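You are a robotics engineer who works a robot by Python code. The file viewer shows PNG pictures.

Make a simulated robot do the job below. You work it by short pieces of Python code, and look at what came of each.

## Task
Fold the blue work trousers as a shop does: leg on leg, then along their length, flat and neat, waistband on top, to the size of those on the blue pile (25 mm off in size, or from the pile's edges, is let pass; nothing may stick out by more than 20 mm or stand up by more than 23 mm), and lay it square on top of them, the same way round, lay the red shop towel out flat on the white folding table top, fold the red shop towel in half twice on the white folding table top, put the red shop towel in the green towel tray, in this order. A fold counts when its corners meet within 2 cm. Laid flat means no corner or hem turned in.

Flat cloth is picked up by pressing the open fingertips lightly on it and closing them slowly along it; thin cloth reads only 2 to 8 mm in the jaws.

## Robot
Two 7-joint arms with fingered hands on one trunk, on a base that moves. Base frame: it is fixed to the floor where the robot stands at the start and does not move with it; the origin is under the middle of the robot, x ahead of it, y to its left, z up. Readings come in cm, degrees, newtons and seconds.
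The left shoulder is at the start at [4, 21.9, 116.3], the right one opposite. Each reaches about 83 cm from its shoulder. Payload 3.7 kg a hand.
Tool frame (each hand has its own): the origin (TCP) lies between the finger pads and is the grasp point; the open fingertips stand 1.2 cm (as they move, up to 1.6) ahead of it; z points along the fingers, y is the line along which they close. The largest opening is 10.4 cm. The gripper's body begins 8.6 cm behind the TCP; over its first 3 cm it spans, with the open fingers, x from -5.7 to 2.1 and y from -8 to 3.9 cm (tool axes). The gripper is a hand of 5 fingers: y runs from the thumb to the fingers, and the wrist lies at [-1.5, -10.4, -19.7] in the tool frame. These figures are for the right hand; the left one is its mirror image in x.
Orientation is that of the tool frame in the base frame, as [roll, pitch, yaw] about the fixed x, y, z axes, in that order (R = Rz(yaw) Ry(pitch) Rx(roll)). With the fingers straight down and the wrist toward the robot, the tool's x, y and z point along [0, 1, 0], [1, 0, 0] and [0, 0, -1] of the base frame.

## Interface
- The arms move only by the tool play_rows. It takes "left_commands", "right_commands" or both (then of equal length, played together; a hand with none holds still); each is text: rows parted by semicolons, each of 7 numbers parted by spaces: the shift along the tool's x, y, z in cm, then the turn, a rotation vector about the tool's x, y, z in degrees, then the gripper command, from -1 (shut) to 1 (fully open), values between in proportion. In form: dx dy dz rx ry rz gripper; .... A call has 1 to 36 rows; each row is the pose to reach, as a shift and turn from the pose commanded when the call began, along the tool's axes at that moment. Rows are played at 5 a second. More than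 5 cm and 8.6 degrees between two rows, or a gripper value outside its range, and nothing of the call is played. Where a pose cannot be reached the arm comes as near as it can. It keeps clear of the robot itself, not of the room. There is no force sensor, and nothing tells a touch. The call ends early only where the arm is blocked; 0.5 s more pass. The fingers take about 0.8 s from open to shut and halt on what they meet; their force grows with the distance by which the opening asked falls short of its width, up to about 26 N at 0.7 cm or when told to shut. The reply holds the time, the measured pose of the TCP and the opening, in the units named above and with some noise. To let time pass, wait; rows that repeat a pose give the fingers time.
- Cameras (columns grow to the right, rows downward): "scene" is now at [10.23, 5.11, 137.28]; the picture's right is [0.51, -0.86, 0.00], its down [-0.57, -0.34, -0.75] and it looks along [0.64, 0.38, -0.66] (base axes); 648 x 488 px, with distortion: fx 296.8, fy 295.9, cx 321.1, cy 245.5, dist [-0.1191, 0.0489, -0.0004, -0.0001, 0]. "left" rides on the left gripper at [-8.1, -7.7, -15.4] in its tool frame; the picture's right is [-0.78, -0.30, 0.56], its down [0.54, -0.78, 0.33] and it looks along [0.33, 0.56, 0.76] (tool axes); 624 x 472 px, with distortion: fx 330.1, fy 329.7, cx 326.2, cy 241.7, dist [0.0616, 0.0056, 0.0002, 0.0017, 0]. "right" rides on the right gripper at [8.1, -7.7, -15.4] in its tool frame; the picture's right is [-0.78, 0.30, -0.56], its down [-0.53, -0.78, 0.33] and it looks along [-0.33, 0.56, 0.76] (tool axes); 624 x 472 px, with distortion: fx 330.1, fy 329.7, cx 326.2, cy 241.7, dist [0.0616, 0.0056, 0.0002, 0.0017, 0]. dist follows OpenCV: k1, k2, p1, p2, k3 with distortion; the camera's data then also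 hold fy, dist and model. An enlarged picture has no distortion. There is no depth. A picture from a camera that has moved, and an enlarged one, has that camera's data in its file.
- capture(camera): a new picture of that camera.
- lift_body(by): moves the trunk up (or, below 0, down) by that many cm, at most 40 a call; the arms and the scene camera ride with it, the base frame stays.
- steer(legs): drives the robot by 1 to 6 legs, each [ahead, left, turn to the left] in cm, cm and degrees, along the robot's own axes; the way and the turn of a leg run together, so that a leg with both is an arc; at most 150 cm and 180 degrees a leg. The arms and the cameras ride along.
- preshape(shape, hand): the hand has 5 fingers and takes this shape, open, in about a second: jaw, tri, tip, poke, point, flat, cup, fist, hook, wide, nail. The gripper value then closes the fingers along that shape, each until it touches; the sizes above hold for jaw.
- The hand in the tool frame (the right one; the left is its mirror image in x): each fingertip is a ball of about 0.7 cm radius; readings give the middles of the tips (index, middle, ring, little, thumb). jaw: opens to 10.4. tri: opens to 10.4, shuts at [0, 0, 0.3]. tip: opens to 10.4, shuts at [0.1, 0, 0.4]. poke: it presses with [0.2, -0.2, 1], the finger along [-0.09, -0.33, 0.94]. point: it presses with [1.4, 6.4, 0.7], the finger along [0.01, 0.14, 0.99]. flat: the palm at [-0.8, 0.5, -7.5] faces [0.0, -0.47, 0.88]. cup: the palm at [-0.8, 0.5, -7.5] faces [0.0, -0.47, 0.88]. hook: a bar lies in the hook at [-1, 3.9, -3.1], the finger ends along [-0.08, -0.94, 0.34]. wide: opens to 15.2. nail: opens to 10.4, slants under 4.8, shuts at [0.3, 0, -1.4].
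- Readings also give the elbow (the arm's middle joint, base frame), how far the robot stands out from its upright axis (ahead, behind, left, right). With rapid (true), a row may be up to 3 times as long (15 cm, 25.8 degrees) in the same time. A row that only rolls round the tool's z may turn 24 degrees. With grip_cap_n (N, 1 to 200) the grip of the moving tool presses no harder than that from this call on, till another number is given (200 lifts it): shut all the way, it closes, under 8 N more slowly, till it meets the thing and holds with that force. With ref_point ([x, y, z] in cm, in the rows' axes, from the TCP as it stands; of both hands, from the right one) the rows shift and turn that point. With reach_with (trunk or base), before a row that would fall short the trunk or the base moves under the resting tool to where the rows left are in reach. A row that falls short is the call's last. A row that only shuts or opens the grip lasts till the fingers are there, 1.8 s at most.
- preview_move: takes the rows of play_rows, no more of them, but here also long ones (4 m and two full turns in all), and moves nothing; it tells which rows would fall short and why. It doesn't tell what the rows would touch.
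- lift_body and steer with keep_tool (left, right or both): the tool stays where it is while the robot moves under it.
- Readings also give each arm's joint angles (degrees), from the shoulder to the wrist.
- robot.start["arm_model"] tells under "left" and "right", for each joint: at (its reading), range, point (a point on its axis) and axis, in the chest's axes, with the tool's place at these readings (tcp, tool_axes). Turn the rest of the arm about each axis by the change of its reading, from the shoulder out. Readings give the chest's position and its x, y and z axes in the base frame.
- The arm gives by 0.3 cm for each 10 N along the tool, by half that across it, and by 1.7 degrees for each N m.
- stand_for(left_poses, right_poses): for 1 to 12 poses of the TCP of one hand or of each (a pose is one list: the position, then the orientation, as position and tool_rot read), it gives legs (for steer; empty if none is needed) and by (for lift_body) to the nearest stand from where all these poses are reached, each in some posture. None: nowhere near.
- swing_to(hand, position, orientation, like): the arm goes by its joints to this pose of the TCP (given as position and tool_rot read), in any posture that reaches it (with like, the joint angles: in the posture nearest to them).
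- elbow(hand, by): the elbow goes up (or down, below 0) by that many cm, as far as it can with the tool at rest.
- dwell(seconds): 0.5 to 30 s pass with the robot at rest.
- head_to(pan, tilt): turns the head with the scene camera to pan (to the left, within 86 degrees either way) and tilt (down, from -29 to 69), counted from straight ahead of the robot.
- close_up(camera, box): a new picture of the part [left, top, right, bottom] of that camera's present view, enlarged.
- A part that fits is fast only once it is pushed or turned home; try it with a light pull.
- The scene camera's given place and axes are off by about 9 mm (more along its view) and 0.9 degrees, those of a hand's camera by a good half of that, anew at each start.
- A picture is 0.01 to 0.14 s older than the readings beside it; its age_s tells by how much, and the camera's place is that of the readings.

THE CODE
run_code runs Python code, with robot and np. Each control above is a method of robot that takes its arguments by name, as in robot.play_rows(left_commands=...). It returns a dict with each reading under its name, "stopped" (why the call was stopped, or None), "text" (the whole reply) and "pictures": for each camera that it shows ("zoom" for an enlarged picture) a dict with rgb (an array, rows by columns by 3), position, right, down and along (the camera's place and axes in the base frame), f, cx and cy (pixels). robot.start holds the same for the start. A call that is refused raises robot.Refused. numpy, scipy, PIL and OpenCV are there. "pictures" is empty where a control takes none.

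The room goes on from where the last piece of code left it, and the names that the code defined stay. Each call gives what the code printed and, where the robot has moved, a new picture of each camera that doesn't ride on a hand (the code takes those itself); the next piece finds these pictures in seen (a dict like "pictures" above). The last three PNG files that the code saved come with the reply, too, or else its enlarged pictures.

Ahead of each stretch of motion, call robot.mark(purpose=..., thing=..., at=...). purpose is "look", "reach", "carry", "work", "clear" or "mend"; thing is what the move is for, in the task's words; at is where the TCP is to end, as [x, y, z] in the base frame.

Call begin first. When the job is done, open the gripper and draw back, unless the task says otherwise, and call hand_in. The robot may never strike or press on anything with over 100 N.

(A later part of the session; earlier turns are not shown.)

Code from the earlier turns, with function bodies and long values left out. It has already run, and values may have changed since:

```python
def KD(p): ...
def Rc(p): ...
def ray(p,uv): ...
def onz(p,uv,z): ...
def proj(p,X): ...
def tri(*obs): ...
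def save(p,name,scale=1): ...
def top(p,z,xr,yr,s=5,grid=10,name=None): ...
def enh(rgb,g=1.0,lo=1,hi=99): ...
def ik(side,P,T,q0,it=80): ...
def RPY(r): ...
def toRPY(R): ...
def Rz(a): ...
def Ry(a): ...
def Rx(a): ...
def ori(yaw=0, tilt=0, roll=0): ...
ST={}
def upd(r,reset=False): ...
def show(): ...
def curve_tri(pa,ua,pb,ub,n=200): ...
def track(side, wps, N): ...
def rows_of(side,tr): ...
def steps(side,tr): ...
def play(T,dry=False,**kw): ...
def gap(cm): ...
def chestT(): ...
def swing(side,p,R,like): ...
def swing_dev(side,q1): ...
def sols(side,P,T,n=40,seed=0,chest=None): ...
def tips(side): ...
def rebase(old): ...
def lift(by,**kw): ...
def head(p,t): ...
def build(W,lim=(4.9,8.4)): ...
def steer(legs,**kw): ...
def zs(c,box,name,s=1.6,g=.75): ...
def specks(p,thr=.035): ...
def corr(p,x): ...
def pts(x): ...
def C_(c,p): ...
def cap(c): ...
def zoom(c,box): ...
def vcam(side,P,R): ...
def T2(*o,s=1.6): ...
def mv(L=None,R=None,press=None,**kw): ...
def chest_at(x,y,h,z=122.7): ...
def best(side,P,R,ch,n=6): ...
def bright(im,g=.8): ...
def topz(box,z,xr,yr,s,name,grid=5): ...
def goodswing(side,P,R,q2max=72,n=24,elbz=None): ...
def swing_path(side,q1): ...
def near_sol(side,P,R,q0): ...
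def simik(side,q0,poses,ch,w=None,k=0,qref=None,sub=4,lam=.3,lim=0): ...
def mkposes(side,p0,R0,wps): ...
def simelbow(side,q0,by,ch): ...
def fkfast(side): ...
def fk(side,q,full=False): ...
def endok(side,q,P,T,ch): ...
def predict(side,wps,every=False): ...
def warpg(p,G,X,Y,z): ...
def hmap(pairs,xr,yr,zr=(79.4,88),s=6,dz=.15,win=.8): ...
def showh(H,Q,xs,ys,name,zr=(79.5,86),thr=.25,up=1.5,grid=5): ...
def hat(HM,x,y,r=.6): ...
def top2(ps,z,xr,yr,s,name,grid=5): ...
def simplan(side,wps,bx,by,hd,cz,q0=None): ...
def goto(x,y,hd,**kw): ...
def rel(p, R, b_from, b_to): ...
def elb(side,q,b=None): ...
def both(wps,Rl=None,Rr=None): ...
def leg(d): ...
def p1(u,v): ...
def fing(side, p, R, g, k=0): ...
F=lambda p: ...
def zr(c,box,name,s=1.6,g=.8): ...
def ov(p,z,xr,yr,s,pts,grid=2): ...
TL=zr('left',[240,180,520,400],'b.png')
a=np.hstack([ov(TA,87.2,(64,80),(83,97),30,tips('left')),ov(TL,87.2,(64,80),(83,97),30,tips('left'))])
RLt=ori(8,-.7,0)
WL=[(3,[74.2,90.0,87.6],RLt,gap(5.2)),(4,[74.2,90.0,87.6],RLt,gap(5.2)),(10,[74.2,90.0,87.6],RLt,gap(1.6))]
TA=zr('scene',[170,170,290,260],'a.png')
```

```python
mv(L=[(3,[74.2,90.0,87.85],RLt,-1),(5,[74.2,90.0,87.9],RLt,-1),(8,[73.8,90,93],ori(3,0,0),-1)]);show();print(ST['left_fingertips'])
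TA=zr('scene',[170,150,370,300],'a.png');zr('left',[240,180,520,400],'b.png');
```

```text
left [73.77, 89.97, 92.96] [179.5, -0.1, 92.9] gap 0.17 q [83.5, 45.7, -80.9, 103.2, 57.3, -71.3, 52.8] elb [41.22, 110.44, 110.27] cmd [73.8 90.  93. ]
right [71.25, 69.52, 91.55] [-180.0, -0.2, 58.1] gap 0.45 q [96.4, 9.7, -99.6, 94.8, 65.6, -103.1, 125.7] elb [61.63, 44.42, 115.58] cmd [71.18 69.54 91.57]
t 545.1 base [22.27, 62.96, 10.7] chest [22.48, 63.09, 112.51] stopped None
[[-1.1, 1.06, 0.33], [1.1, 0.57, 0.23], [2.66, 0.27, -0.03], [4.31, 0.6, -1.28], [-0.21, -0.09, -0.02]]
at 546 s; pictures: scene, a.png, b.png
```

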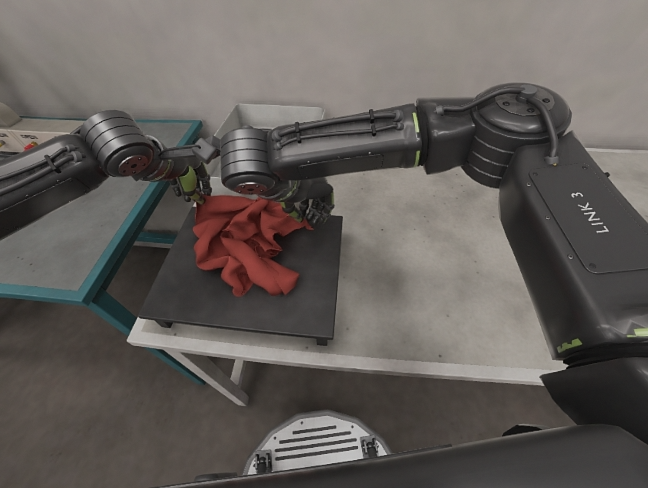

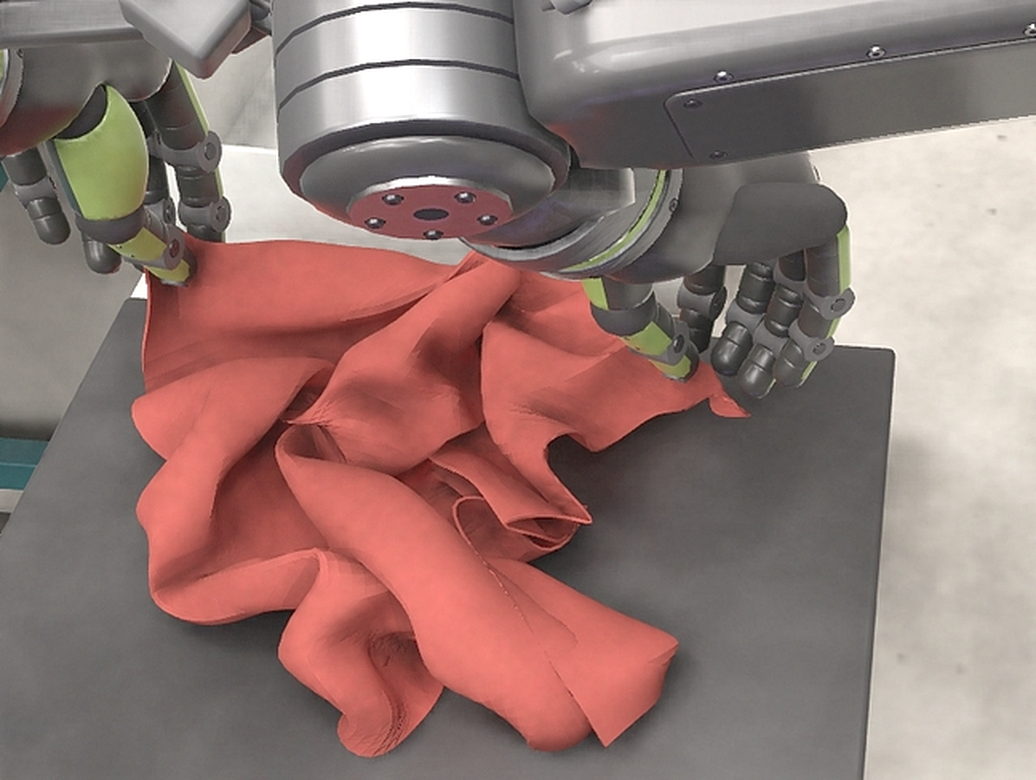

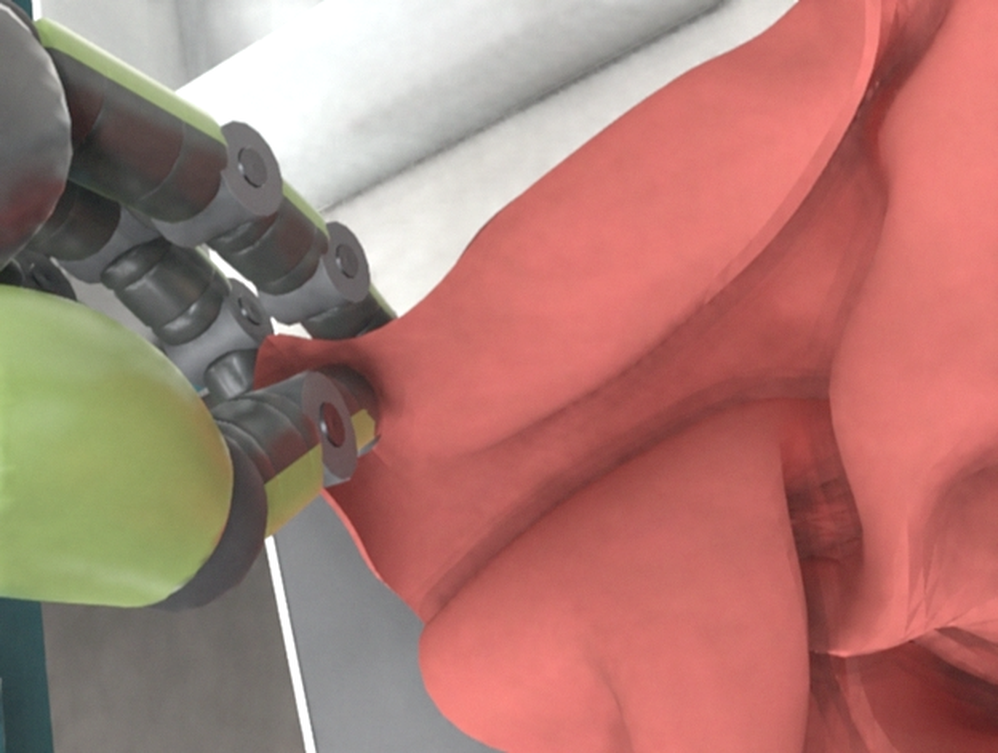

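```python
bs=np.array((*ST['robot x, y, heading'],ST['chest position'][2]))
WL=[(12,[76,87,126],ori(0,14,0),-1)];WR=[(12,[76,60,126],ori(22,14,0),-1)]
b=bs+[0,0,0,10]
print(simplan('left',WL,*b)[:3],simplan('right',WR,*b)[:3])
robot.mark(purpose='carry',thing='red shop towel',at=[76,60,126])
lift(10);mv(L=WL,R=WR);show()
save(cap('scene'),'a.png',1.6);save(cap('left'),'b.png',1.6);save(cap('right'),'c.png',1.6)
```

```text
(0.0, array([ 67.,  62.,  66.,  40.,  97.,  34., 119.]), array([103.,  39., -71.,  96.,  67., -81.,  46.])) (0.0, array([53., 33., 48., 33., 90., 12., 47.]), array([117.,  43., -85., 107.,  74., -77.,  56.]))
left [76.15, 86.89, 126.06] [166.1, -0.2, 90.1] gap 0.14 q [104.0, 38.4, -70.7, 96.1, 66.6, -81.6, 46.1] elb [43.55, 107.69, 129.46] cmd [ 76.  87. 126.]
right [75.92, 59.88, 126.2] [166.2, 0.0, 111.8] gap 0.45 q [117.2, 43.8, -84.8, 107.1, 74.8, -76.6, 55.6] elb [54.96, 26.06, 133.89] cmd [ 76.  60. 126.]
t 551.3 base [22.27, 62.96, 10.7] chest [22.53, 63.03, 122.63] stopped None
at 553 s; pictures: scene, a.png, b.png, c.png
```

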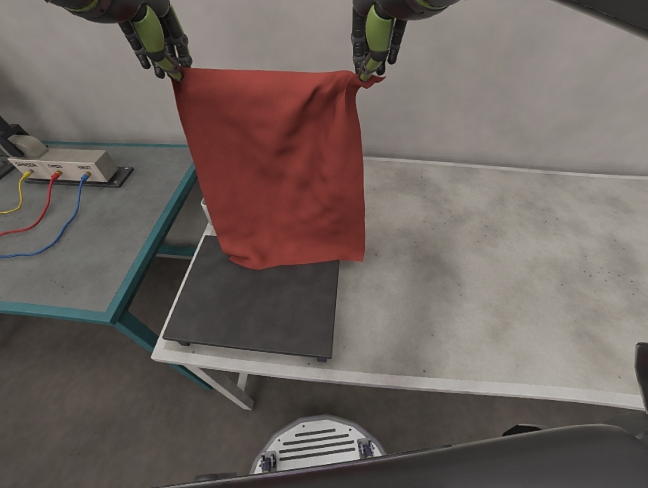

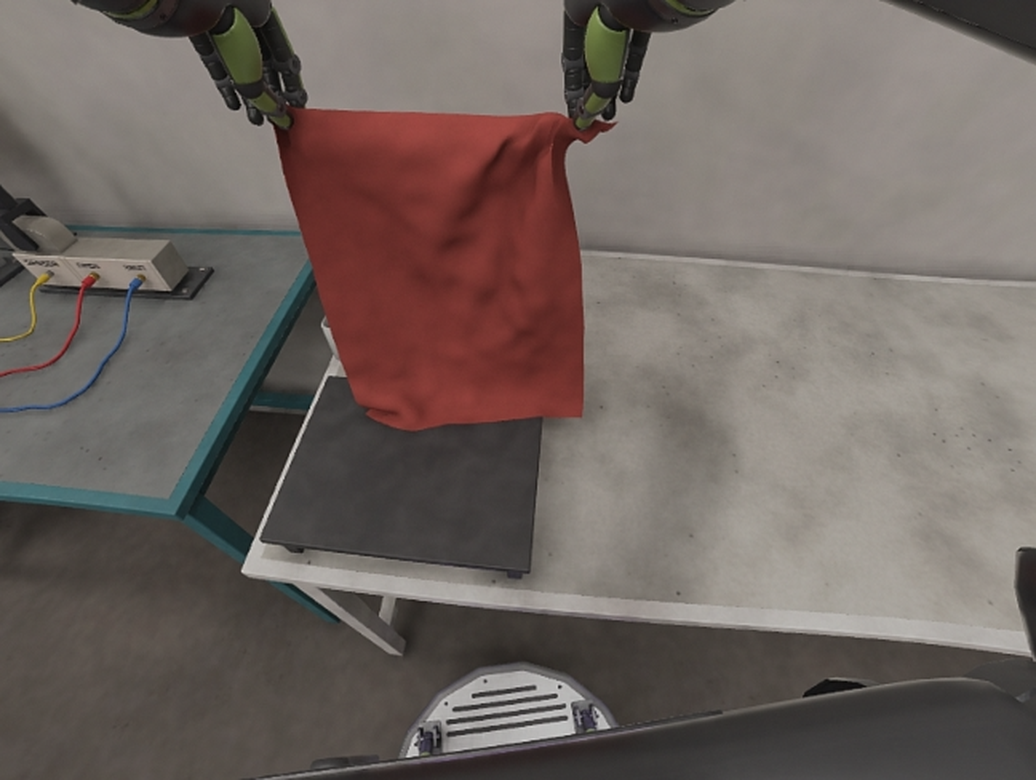

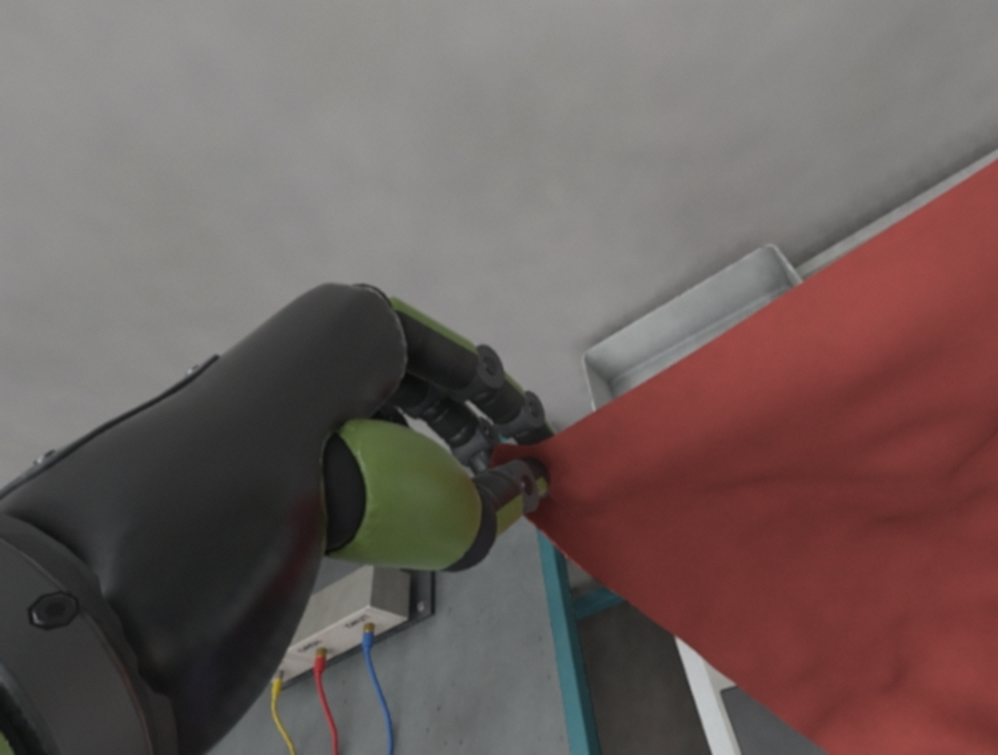

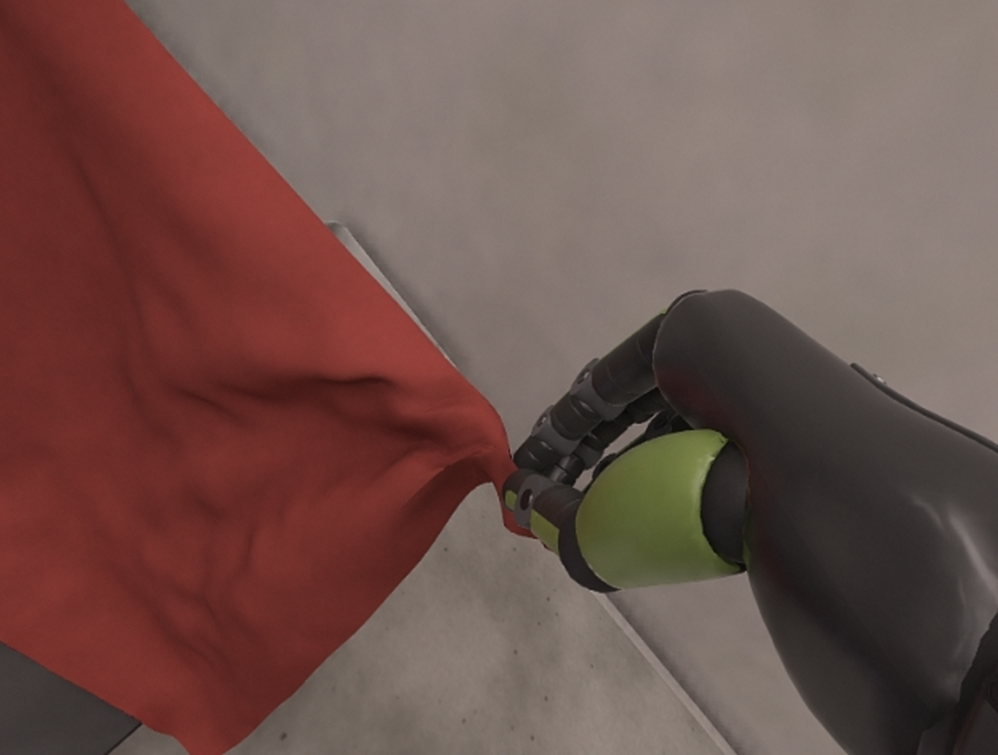

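```python
TA=zr('scene',[195,200,375,300],'a.png');TB=zr('scene',[150,30,400,130],'b.png');PS=cap('scene');PR=cap('right')
def onx(p,uv,x):
    a=onz(p,uv,0);c=np.array(p['position']);t=(x-c[0])/(a[0]-c[0]);return (c+t*(a-c)).round(1)
for uv in((583,417),(365,410),(410,431),(617,124),(275,122)): print(uv,onx(PS,np.array(uv)/1.6,76))
```

```text
(583, 417) [76.  55.1 81.2]
(365, 410) [76.  90.5 80.3]
(410, 431) [76.  84.  74.7]
(617, 124) [ 76.   56.6 125.5]
(275, 122) [ 76.   87.6 125.6]
at 553 s; pictures: a.png, b.png
```

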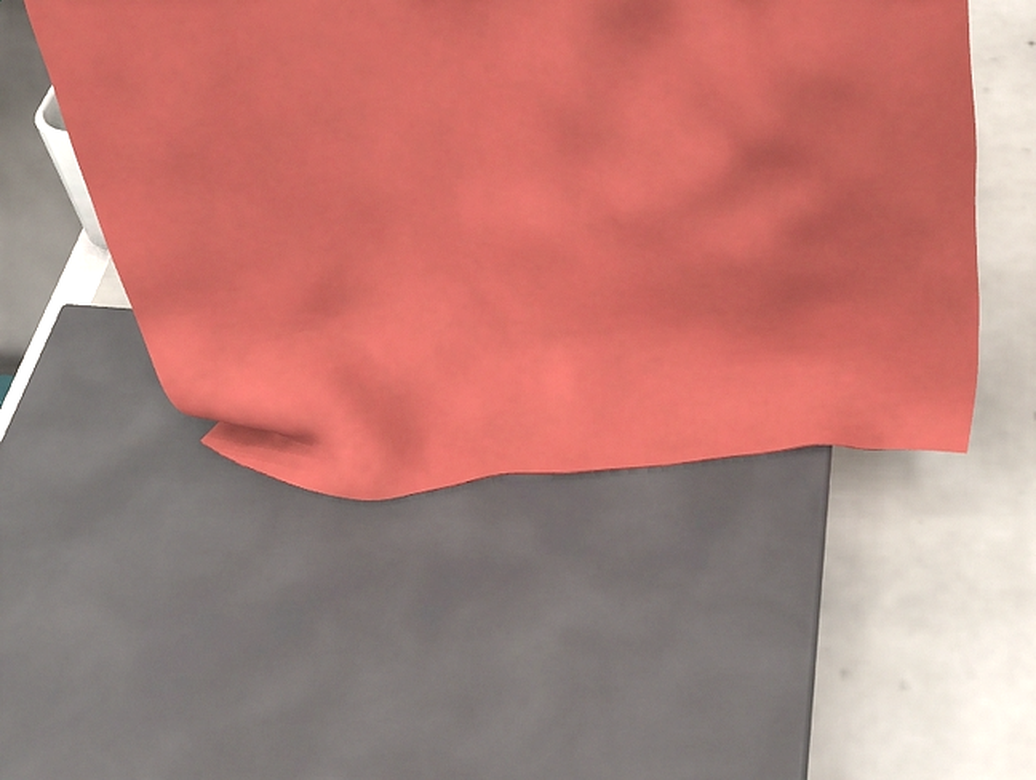

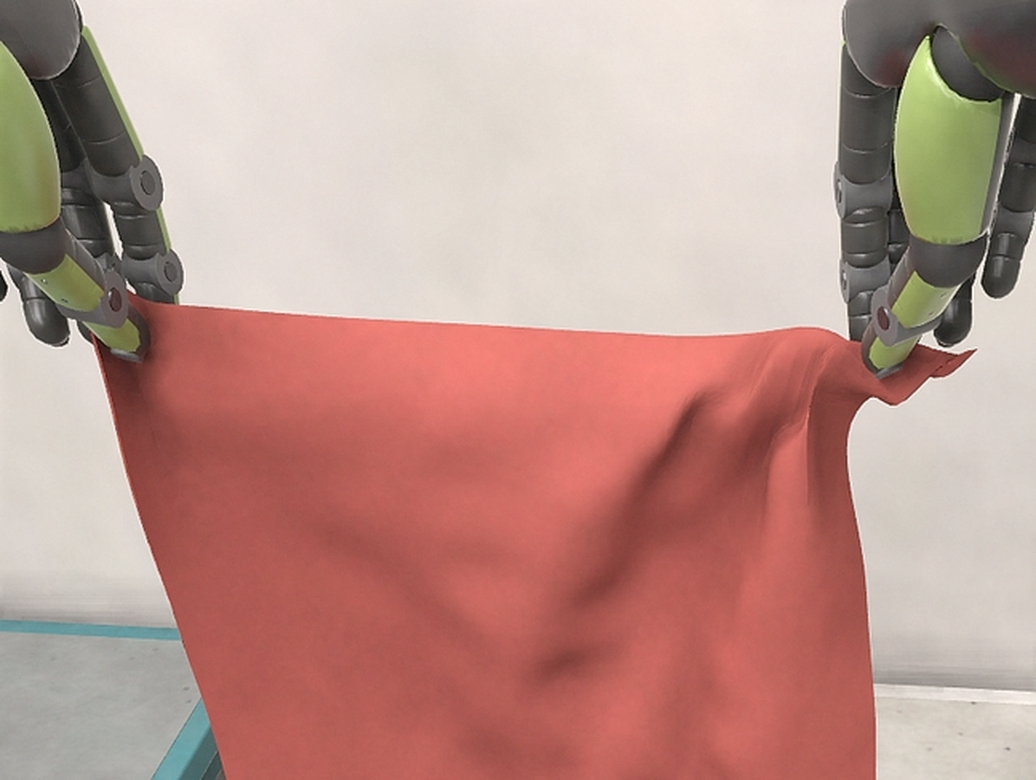

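```python
robot.mark(purpose='carry',thing='red shop towel',at=[95,-11,82])
goto(-3,3,-2.7);show()
save(cap('scene'),'a.png',1.6)
```

```text
left [55.17, 14.72, 126.06] [166.2, -0.2, 77.1] gap 0.14 q [103.9, 38.6, -70.7, 96.1, 66.6, -81.6, 46.0] elb [27.9, 43.03, 129.33] cmd [ 55.05  14.86 126.  ]
right [48.71, -11.56, 126.21] [166.2, -0.1, 98.8] gap 0.46 q [117.2, 43.9, -84.8, 107.1, 74.8, -76.6, 55.6] elb [20.92, -39.95, 133.84] cmd [ 48.81 -11.46 126.01]
t 557.2 base [-2.76, 3.51, -2.4] chest [-2.45, 3.63, 122.61] stopped None
at 557 s; pictures: scene, a.png
```

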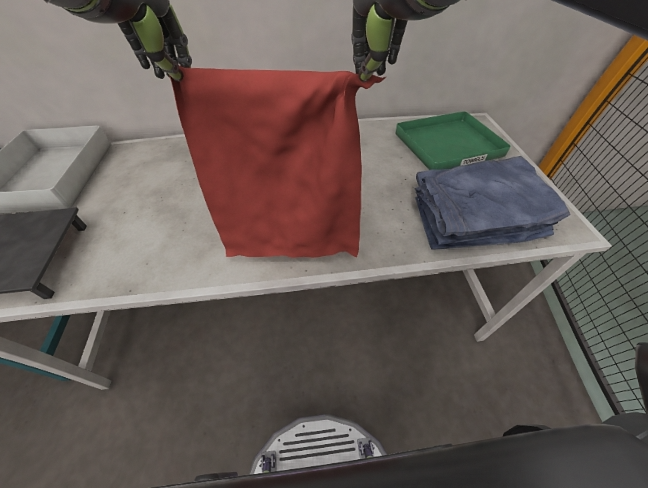

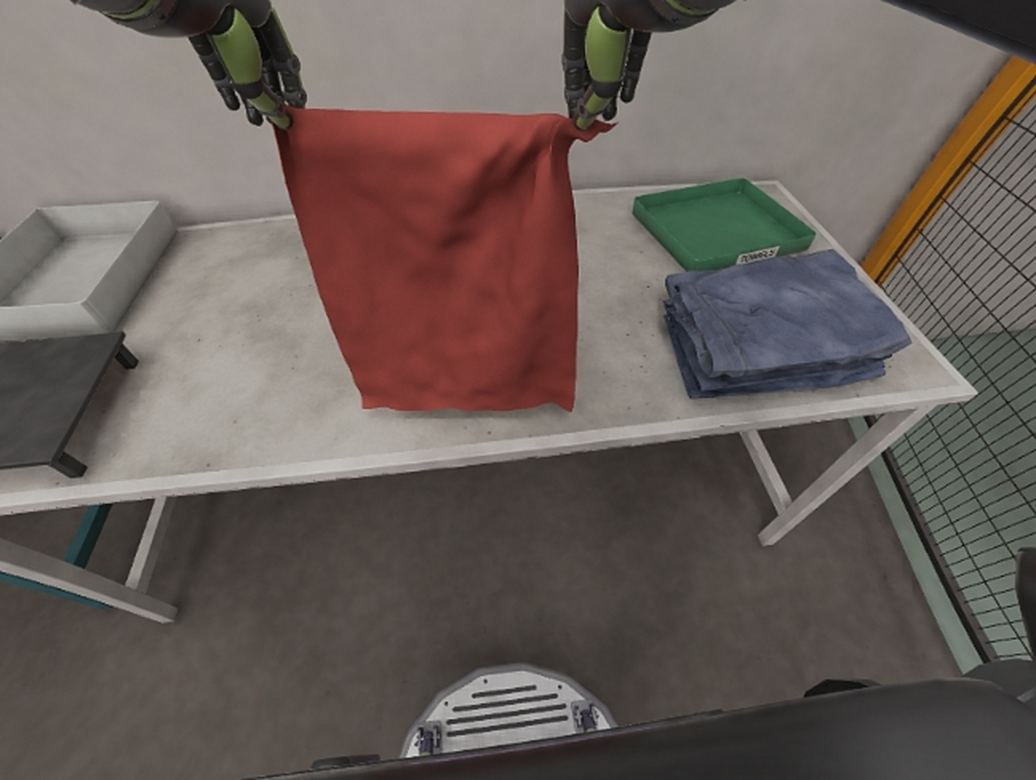

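```python
PS=cap('scene');PR=cap('right');PL=cap('left')
TA=zr('scene',[215,210,375,290],'a.png')
print(onx(PS,np.array((363,408))/1.6,56),onx(PS,np.array((574,411))/1.6,48.5))
save(PR,'b.png',1.6)
bs=np.array((*ST['robot x, y, heading'],ST['chest position'][2]))
def sim2(seq,q=None,b=None):
    # seq: ('arm',WL,WR) or ('base',b)
    q=q or {s:np.array(ST[s+'_joint angles'],float) for s in('left','right')};b=np.array((*ST['robot x, y, heading'],ST['chest position'][2])) if b is None else b
    for it in seq:
        if it[0]=='base': b=np.array(it[1],float);continue
        for s,W in(('left',it[1]),('right',it[2])):
            if W:
                e,m,qq,Q=simplan(s,W,*b,q[s]);q[s]=Q[-1];print(s,round(e,1),int(m.min()),qq.astype(int),'q2max',Q[:,1].max().round(),'elb',elb(s,qq,b))
    return q
A=(ori(-3,8,0),ori(19,8,0))
sim2([('arm',[(5,[47,15.2,126],ori(-6,12,0),-1),(9,[43.5,15.5,122],A[0],-1),(18,[44,15.5,103],A[0],-1)],[(5,[44,-11.6,126],ori(16,12,0),-1),(9,[42.3,-11.5,122],A[1],-1),(18,[42.8,-11.5,103],A[1],-1)]),('base',[25.5,3,-2.4,108]),('arm',[(10,[95,14,83],ori(-3,0,0),-1)],[(10,[93.8,-13,83],ori(19,0,0),-1)])]);
```

```text
[56.  18.5 80.8] [ 48.5 -14.8  82.3]
left 0.0 14 [ 83  49 -86 130  41 -84  82] q2max 49.0 elb [ 25.5  46.6 120.2]
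right 0.0 16 [ 93  54 -97 128  49 -61  65] q2max 54.0 elb [ 19.7 -44.2 123.4]
left 0.0 16 [ 82  22 -86  60  58 -59  44] q2max 48.0 elb [ 60.9  33.2 104.1]
right 0.0 18 [ 87  22 -96  55  82 -47  16] q2max 54.0 elb [ 58.5 -30.6 106.2]
at 559 s; pictures: a.png, b.png
```

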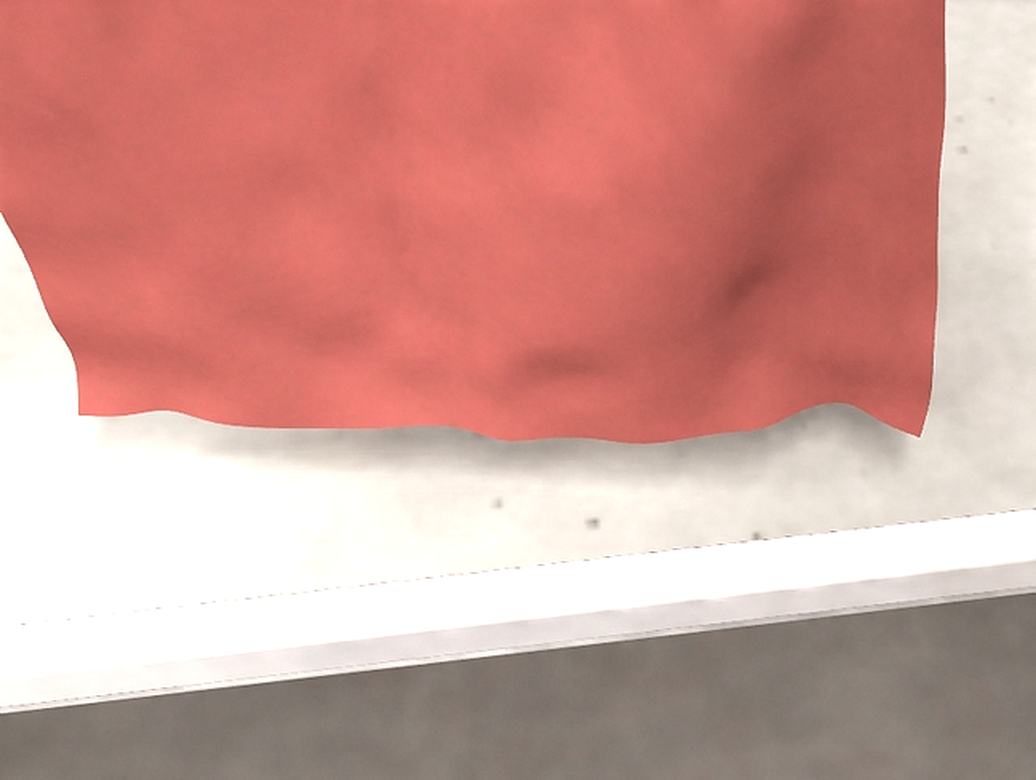

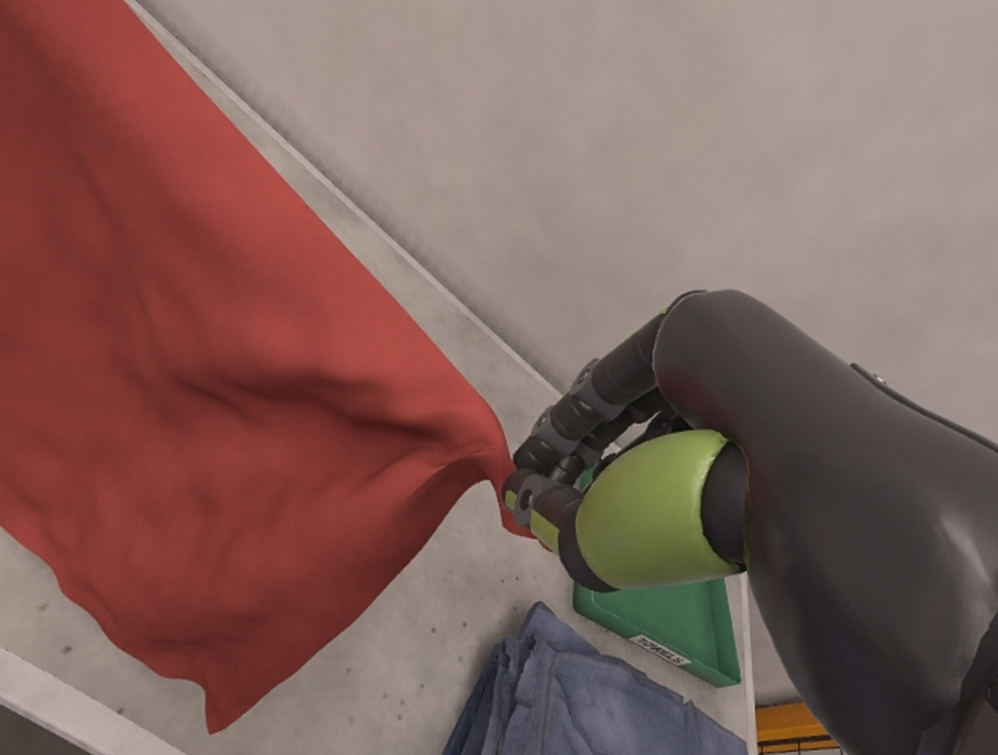

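```python
WL=[(5,[47,15.2,126],ori(-6,12,0),-1),(9,[43.5,15.5,122],A[0],-1),(17,[44,15.5,103],A[0],-1)]
WR=[(5,[44,-11.4,126],ori(16,12,0),-1),(9,[42.3,-11.3,122],A[1],-1),(17,[42.8,-11.3,103],A[1],-1)]
mv(L=WL,R=WR)
lift(-13)
goto(25,3,-2.6);show()
save(cap('scene'),'a.png',1.6)
```

```text
left [72.44, 14.35, 89.89] [172.2, 0.2, 86.3] gap 0.14 q [83.8, 48.2, -86.4, 129.6, 41.8, -84.7, 82.1] elb [54.16, 45.92, 107.34] cmd [72.42 14.32 89.68]
right [71.06, -12.56, 89.9] [172.1, 0.1, 108.4] gap 0.46 q [92.9, 54.1, -96.7, 127.4, 49.0, -60.6, 63.9] elb [47.17, -44.91, 110.73] cmd [ 70.86 -12.48  89.61]
t 568.0 base [25.18, 2.99, -2.9] chest [25.6, 2.84, 109.57] stopped None
at 568 s; pictures: scene, a.png
```

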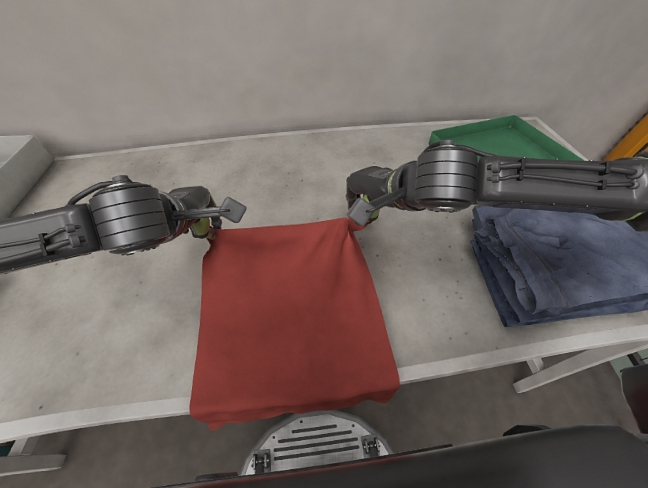

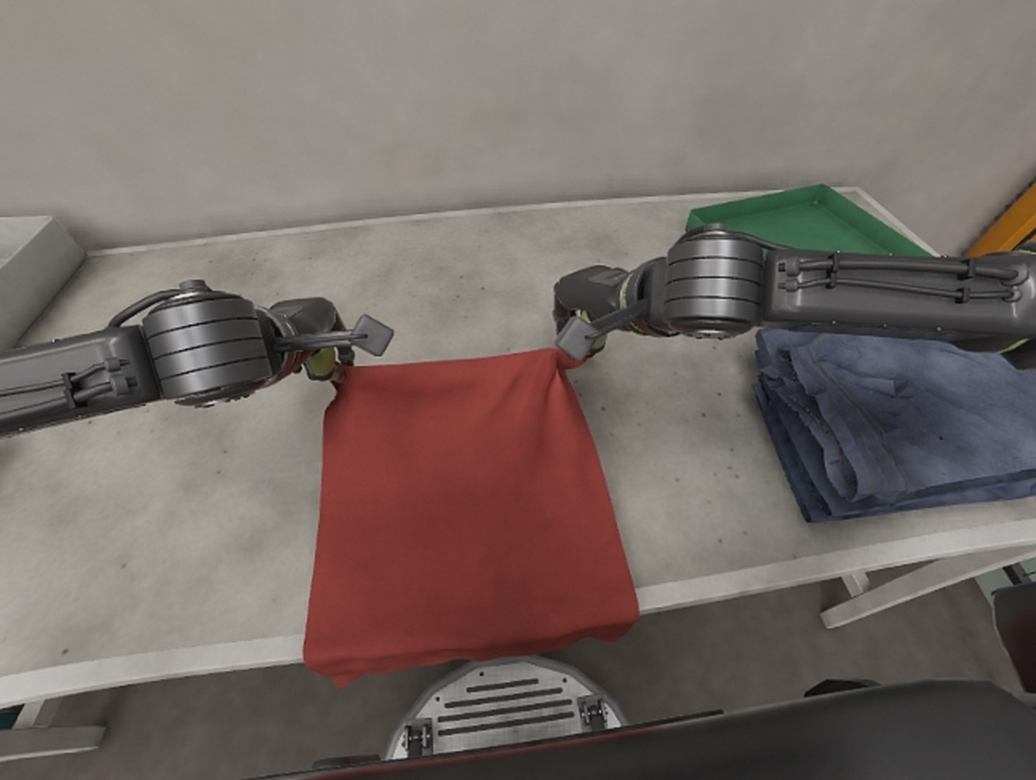

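```python
RLf=ori(-3,0,0);RRf=ori(19,0,0)
WL=[(7,[86,13.7,86],ori(-3,4,0),-1),(12,[95,13.3,82.3],RLf,-1)]
WR=[(7,[84.7,-13.3,86],ori(19,4,0),-1),(12,[93.7,-13.8,82.3],RRf,-1)]
robot.mark(purpose='work',thing='red shop towel',at=[93.7,-13.8,82.3])
mv(L=WL,R=WR);show()
PS=cap('scene');save(PS,'a.png',1.6);top(PS,80.1,(40,105),(-28,28),12,5,'b.png')
save(np.hstack([zoom('left',[240,180,520,400])['rgb'],zoom('right',[180,180,460,400])['rgb']]),'c.png')
```

```text
left [94.64, 13.25, 82.52] [179.6, -0.2, 86.7] gap 0.14 q [80.2, 22.4, -85.8, 61.0, 55.2, -57.9, 47.0] elb [60.63, 33.3, 104.61] cmd [95.  13.3 82.3]
right [93.48, -13.73, 82.4] [179.8, -0.1, 109.3] gap 0.46 q [84.6, 22.0, -94.9, 53.9, 81.7, -44.9, 13.7] elb [57.57, -30.88, 106.6] cmd [ 93.7 -13.8  82.3]
t 571.1 base [25.19, 2.99, -2.9] chest [25.79, 2.84, 109.69] stopped None
at 571 s; pictures: scene, a.png, b.png, c.png
```

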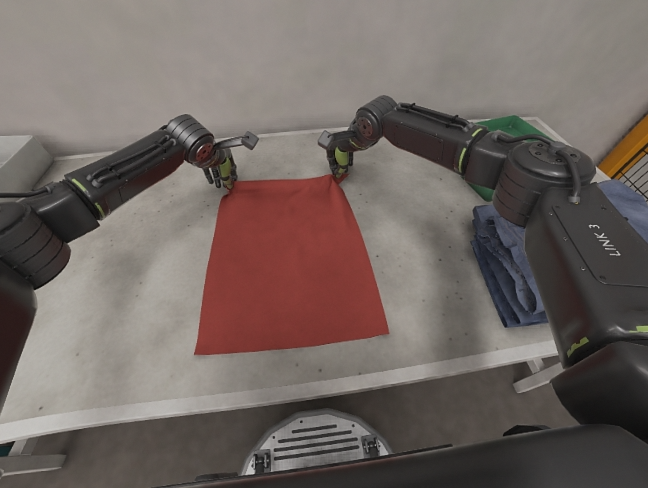

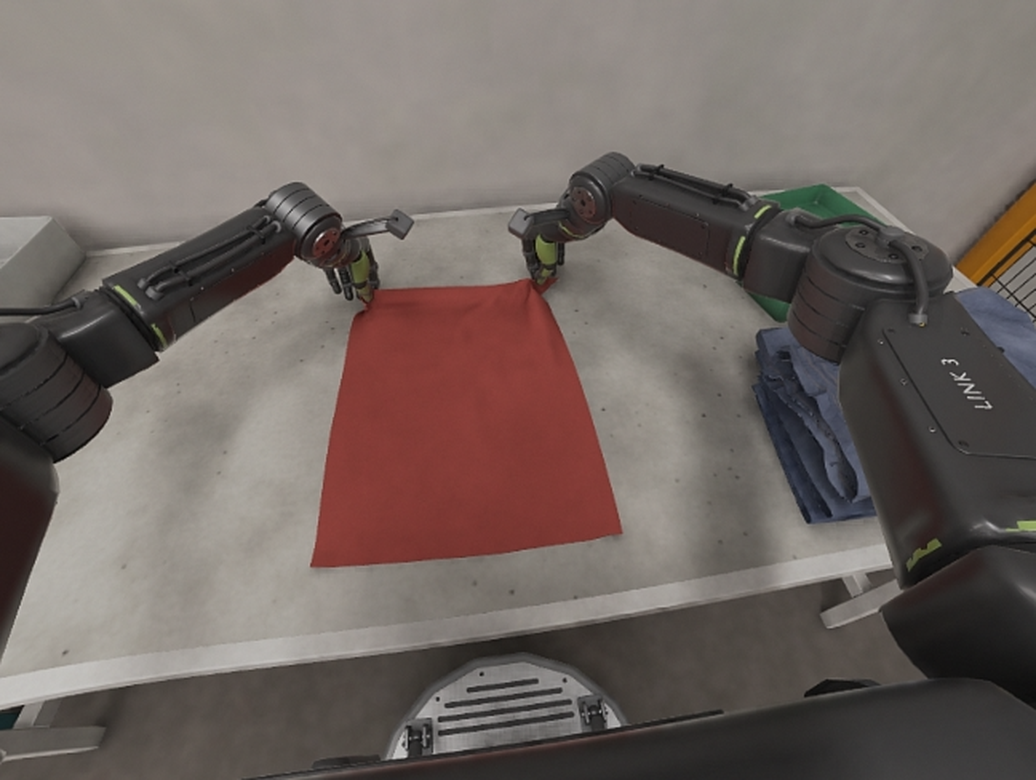

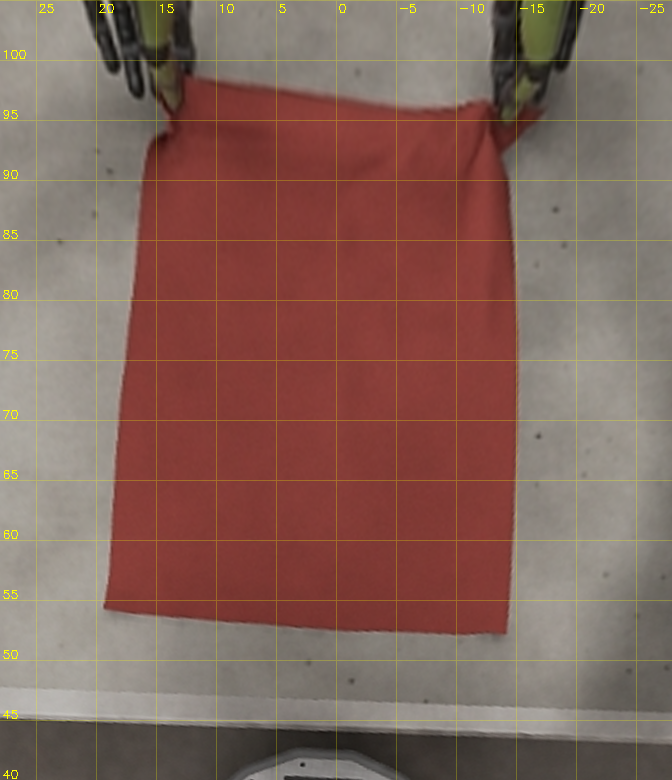

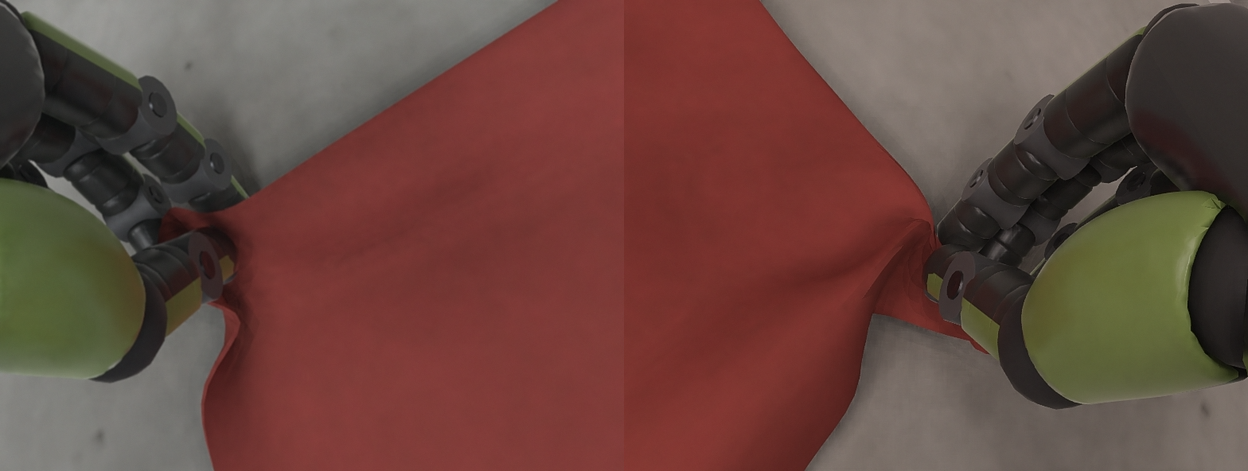

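```python
zr('scene',[205,160,285,220],'a.png');zr('scene',[295,155,375,215],'b.png');PR=cap('right');save(PR,'c.png',1.6)
```

```text
at 571 s; pictures: a.png, b.png, c.png
```

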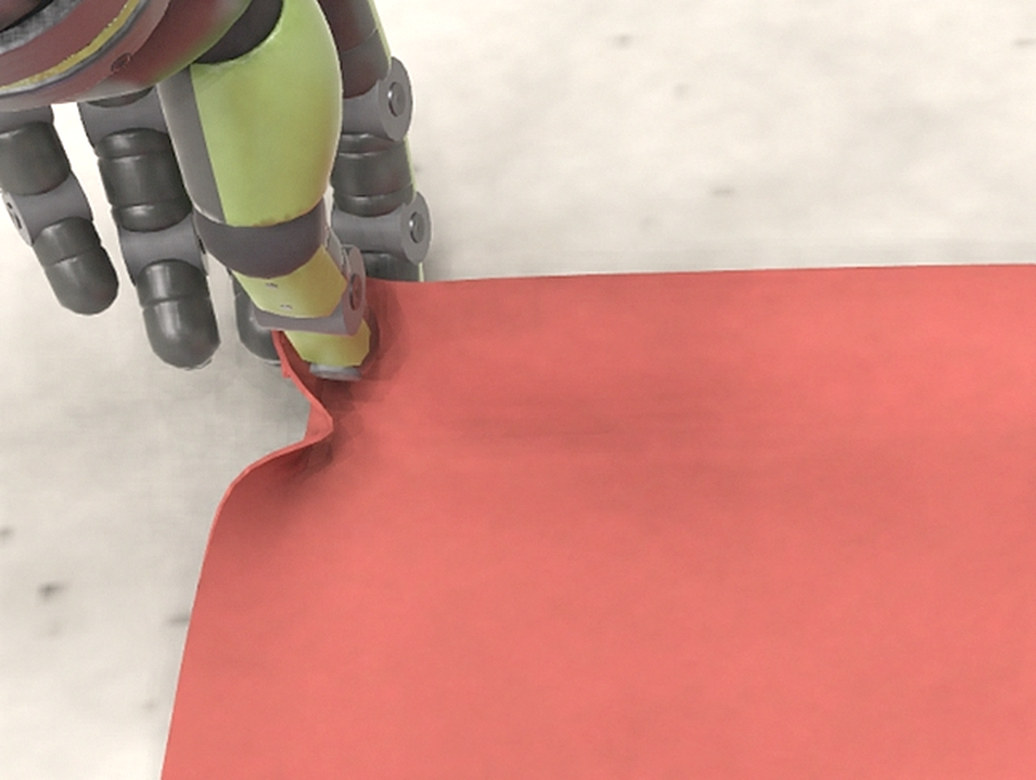

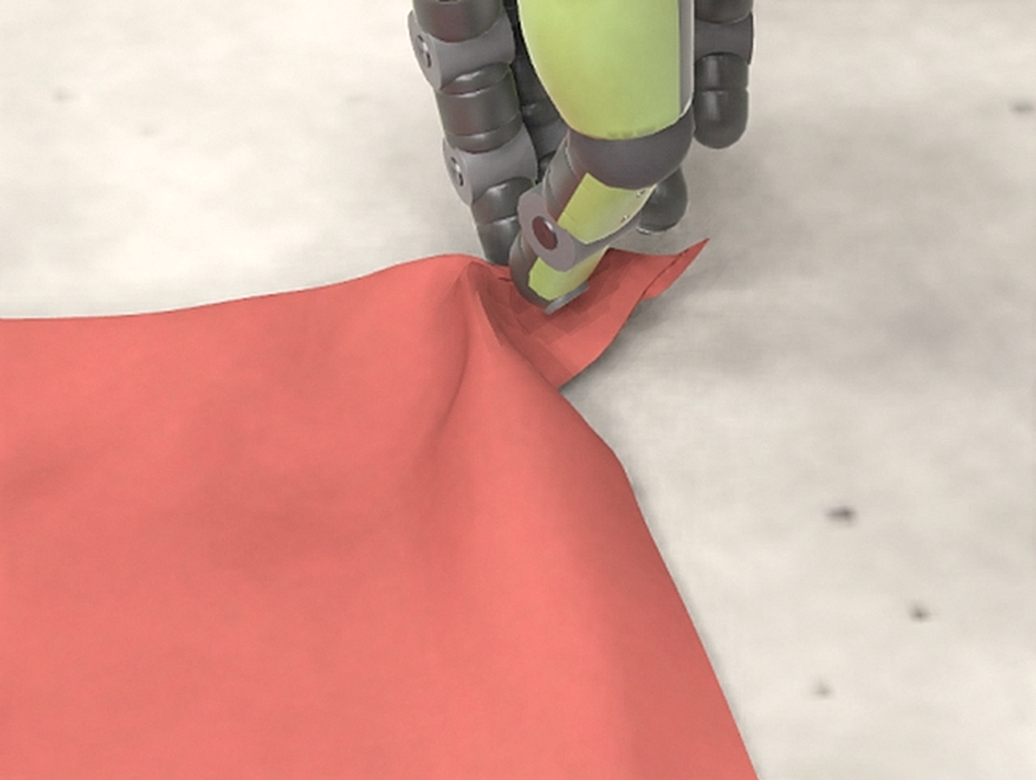

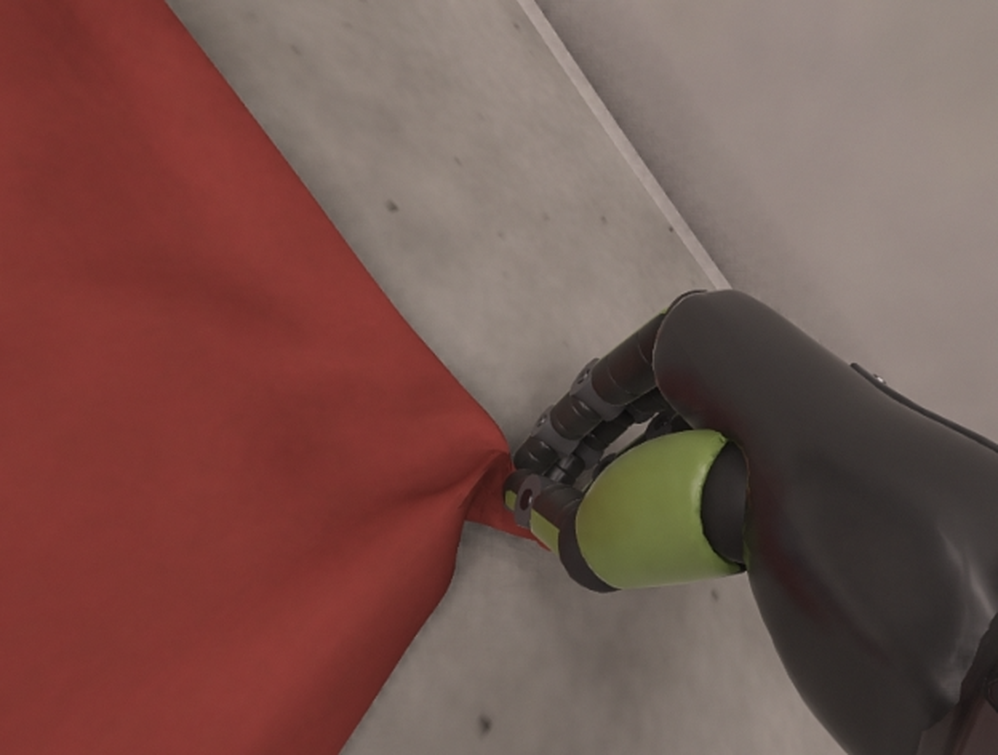

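```python
robot.mark(purpose='clear',thing='red shop towel',at=[93,-15,92])
WL=[(4,[95.3,13.5,82.6],RLf,gap(5)),(9,[94,15,92],ori(-8,0,0),gap(5.5))]
WR=[(4,[94.2,-13.9,82.5],RRf,gap(5)),(9,[93,-15.5,92],ori(10,0,0),gap(5.5))]
mv(L=WL,R=WR);show()
robot.dwell(seconds=1)
TA=zr('scene',[170,150,420,370],'a.png');top(TA,80.1,(45,105),(-25,25),14,5,'b.png')
TL=cap('left');TR=cap('right');save(np.hstack([TL['rgb'],TR['rgb']]),'c.png')
```

```text
left [94.32, 14.98, 91.98] [-179.6, 0.2, 82.2] gap 5.39 q [88.1, 26.4, -81.7, 64.1, 64.4, -65.2, 36.4] elb [60.38, 35.23, 109.4] cmd [94. 15. 92.]
right [93.14, -15.43, 91.96] [-179.9, 0.1, 99.9] gap 5.4 q [94.8, 25.3, -95.2, 60.9, 78.9, -55.6, 27.5] elb [56.79, -32.47, 112.02] cmd [ 93.  -15.5  92. ]
t 573.5 base [25.19, 2.98, -2.9] chest [25.61, 2.89, 109.86] stopped None
at 575 s; pictures: scene, a.png, b.png, c.png
```

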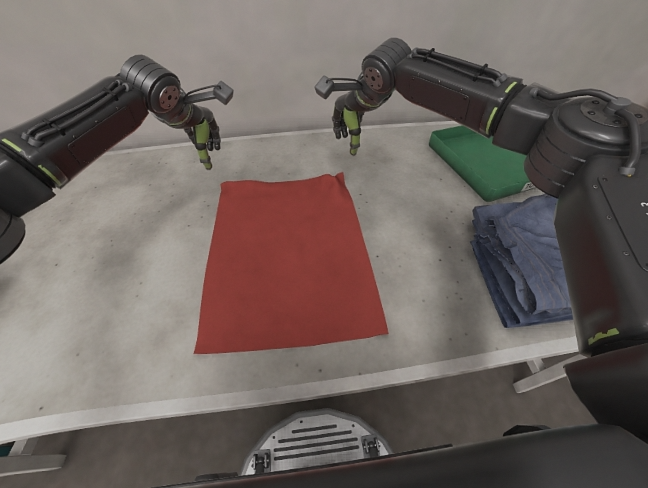

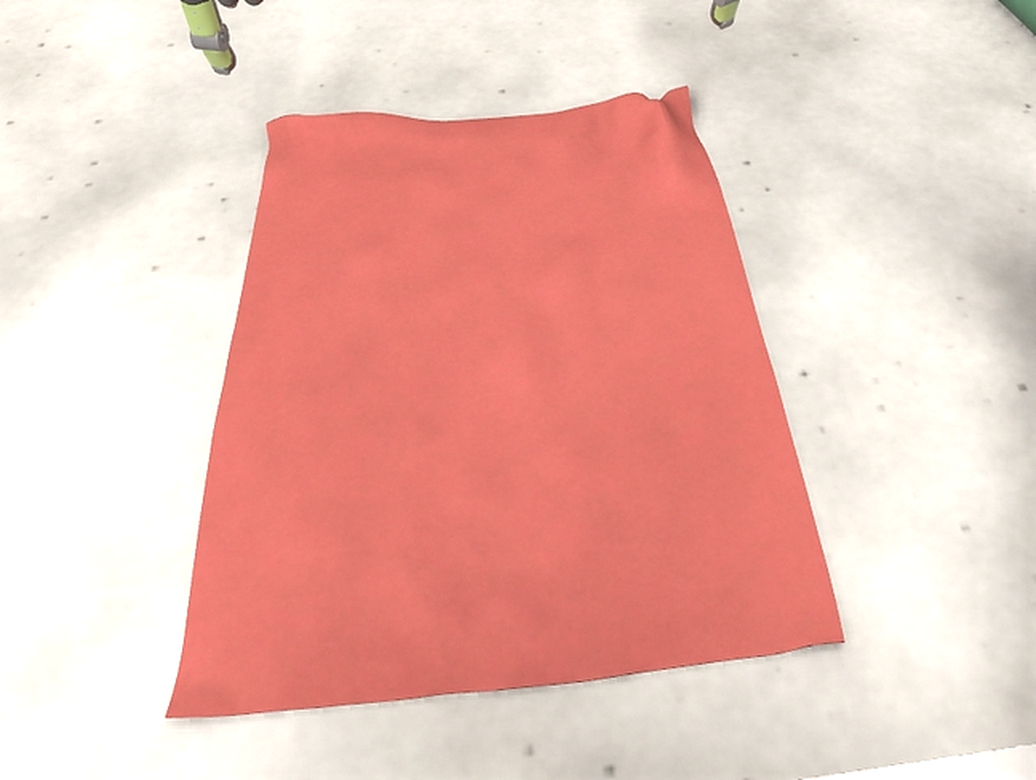

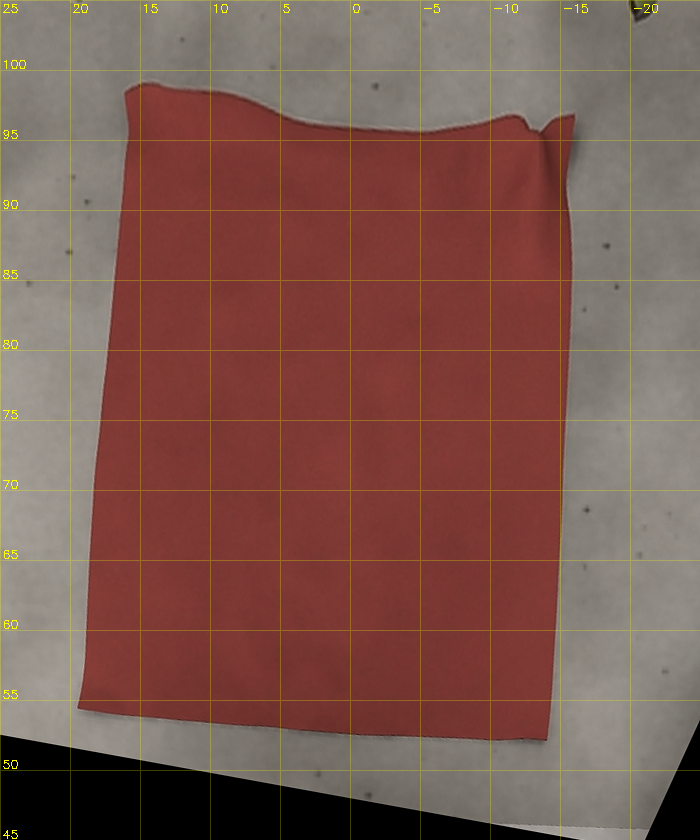

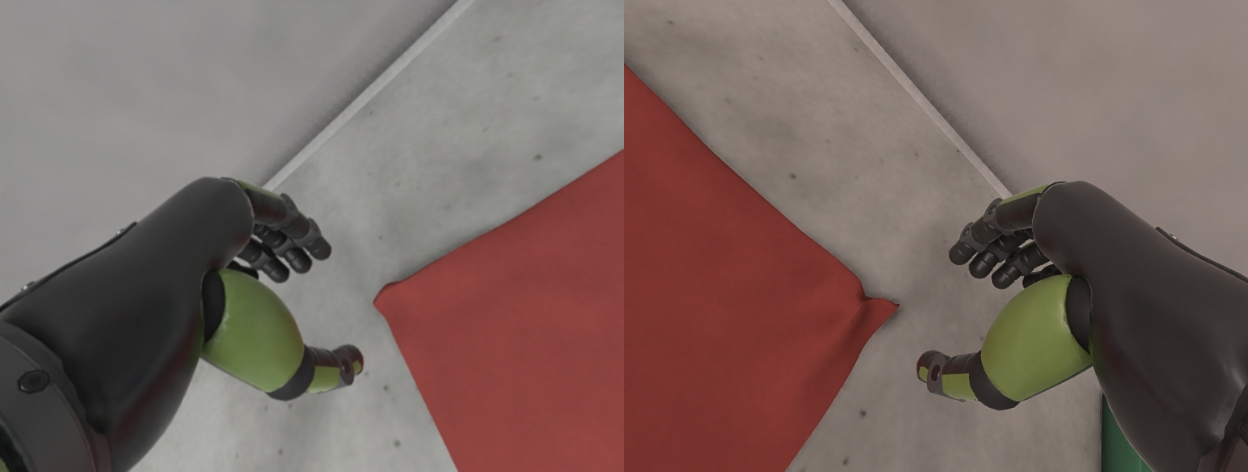

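```python
TL=zr('left',[350,170,624,380],'a.png',g=1.3);TR=zr('right',[60,170,300,380],'b.png',g=1.3);TB=zr('scene',[205,140,365,220],'c.png',g=1.3)
```

```text
at 575 s; pictures: a.png, b.png, c.png
```

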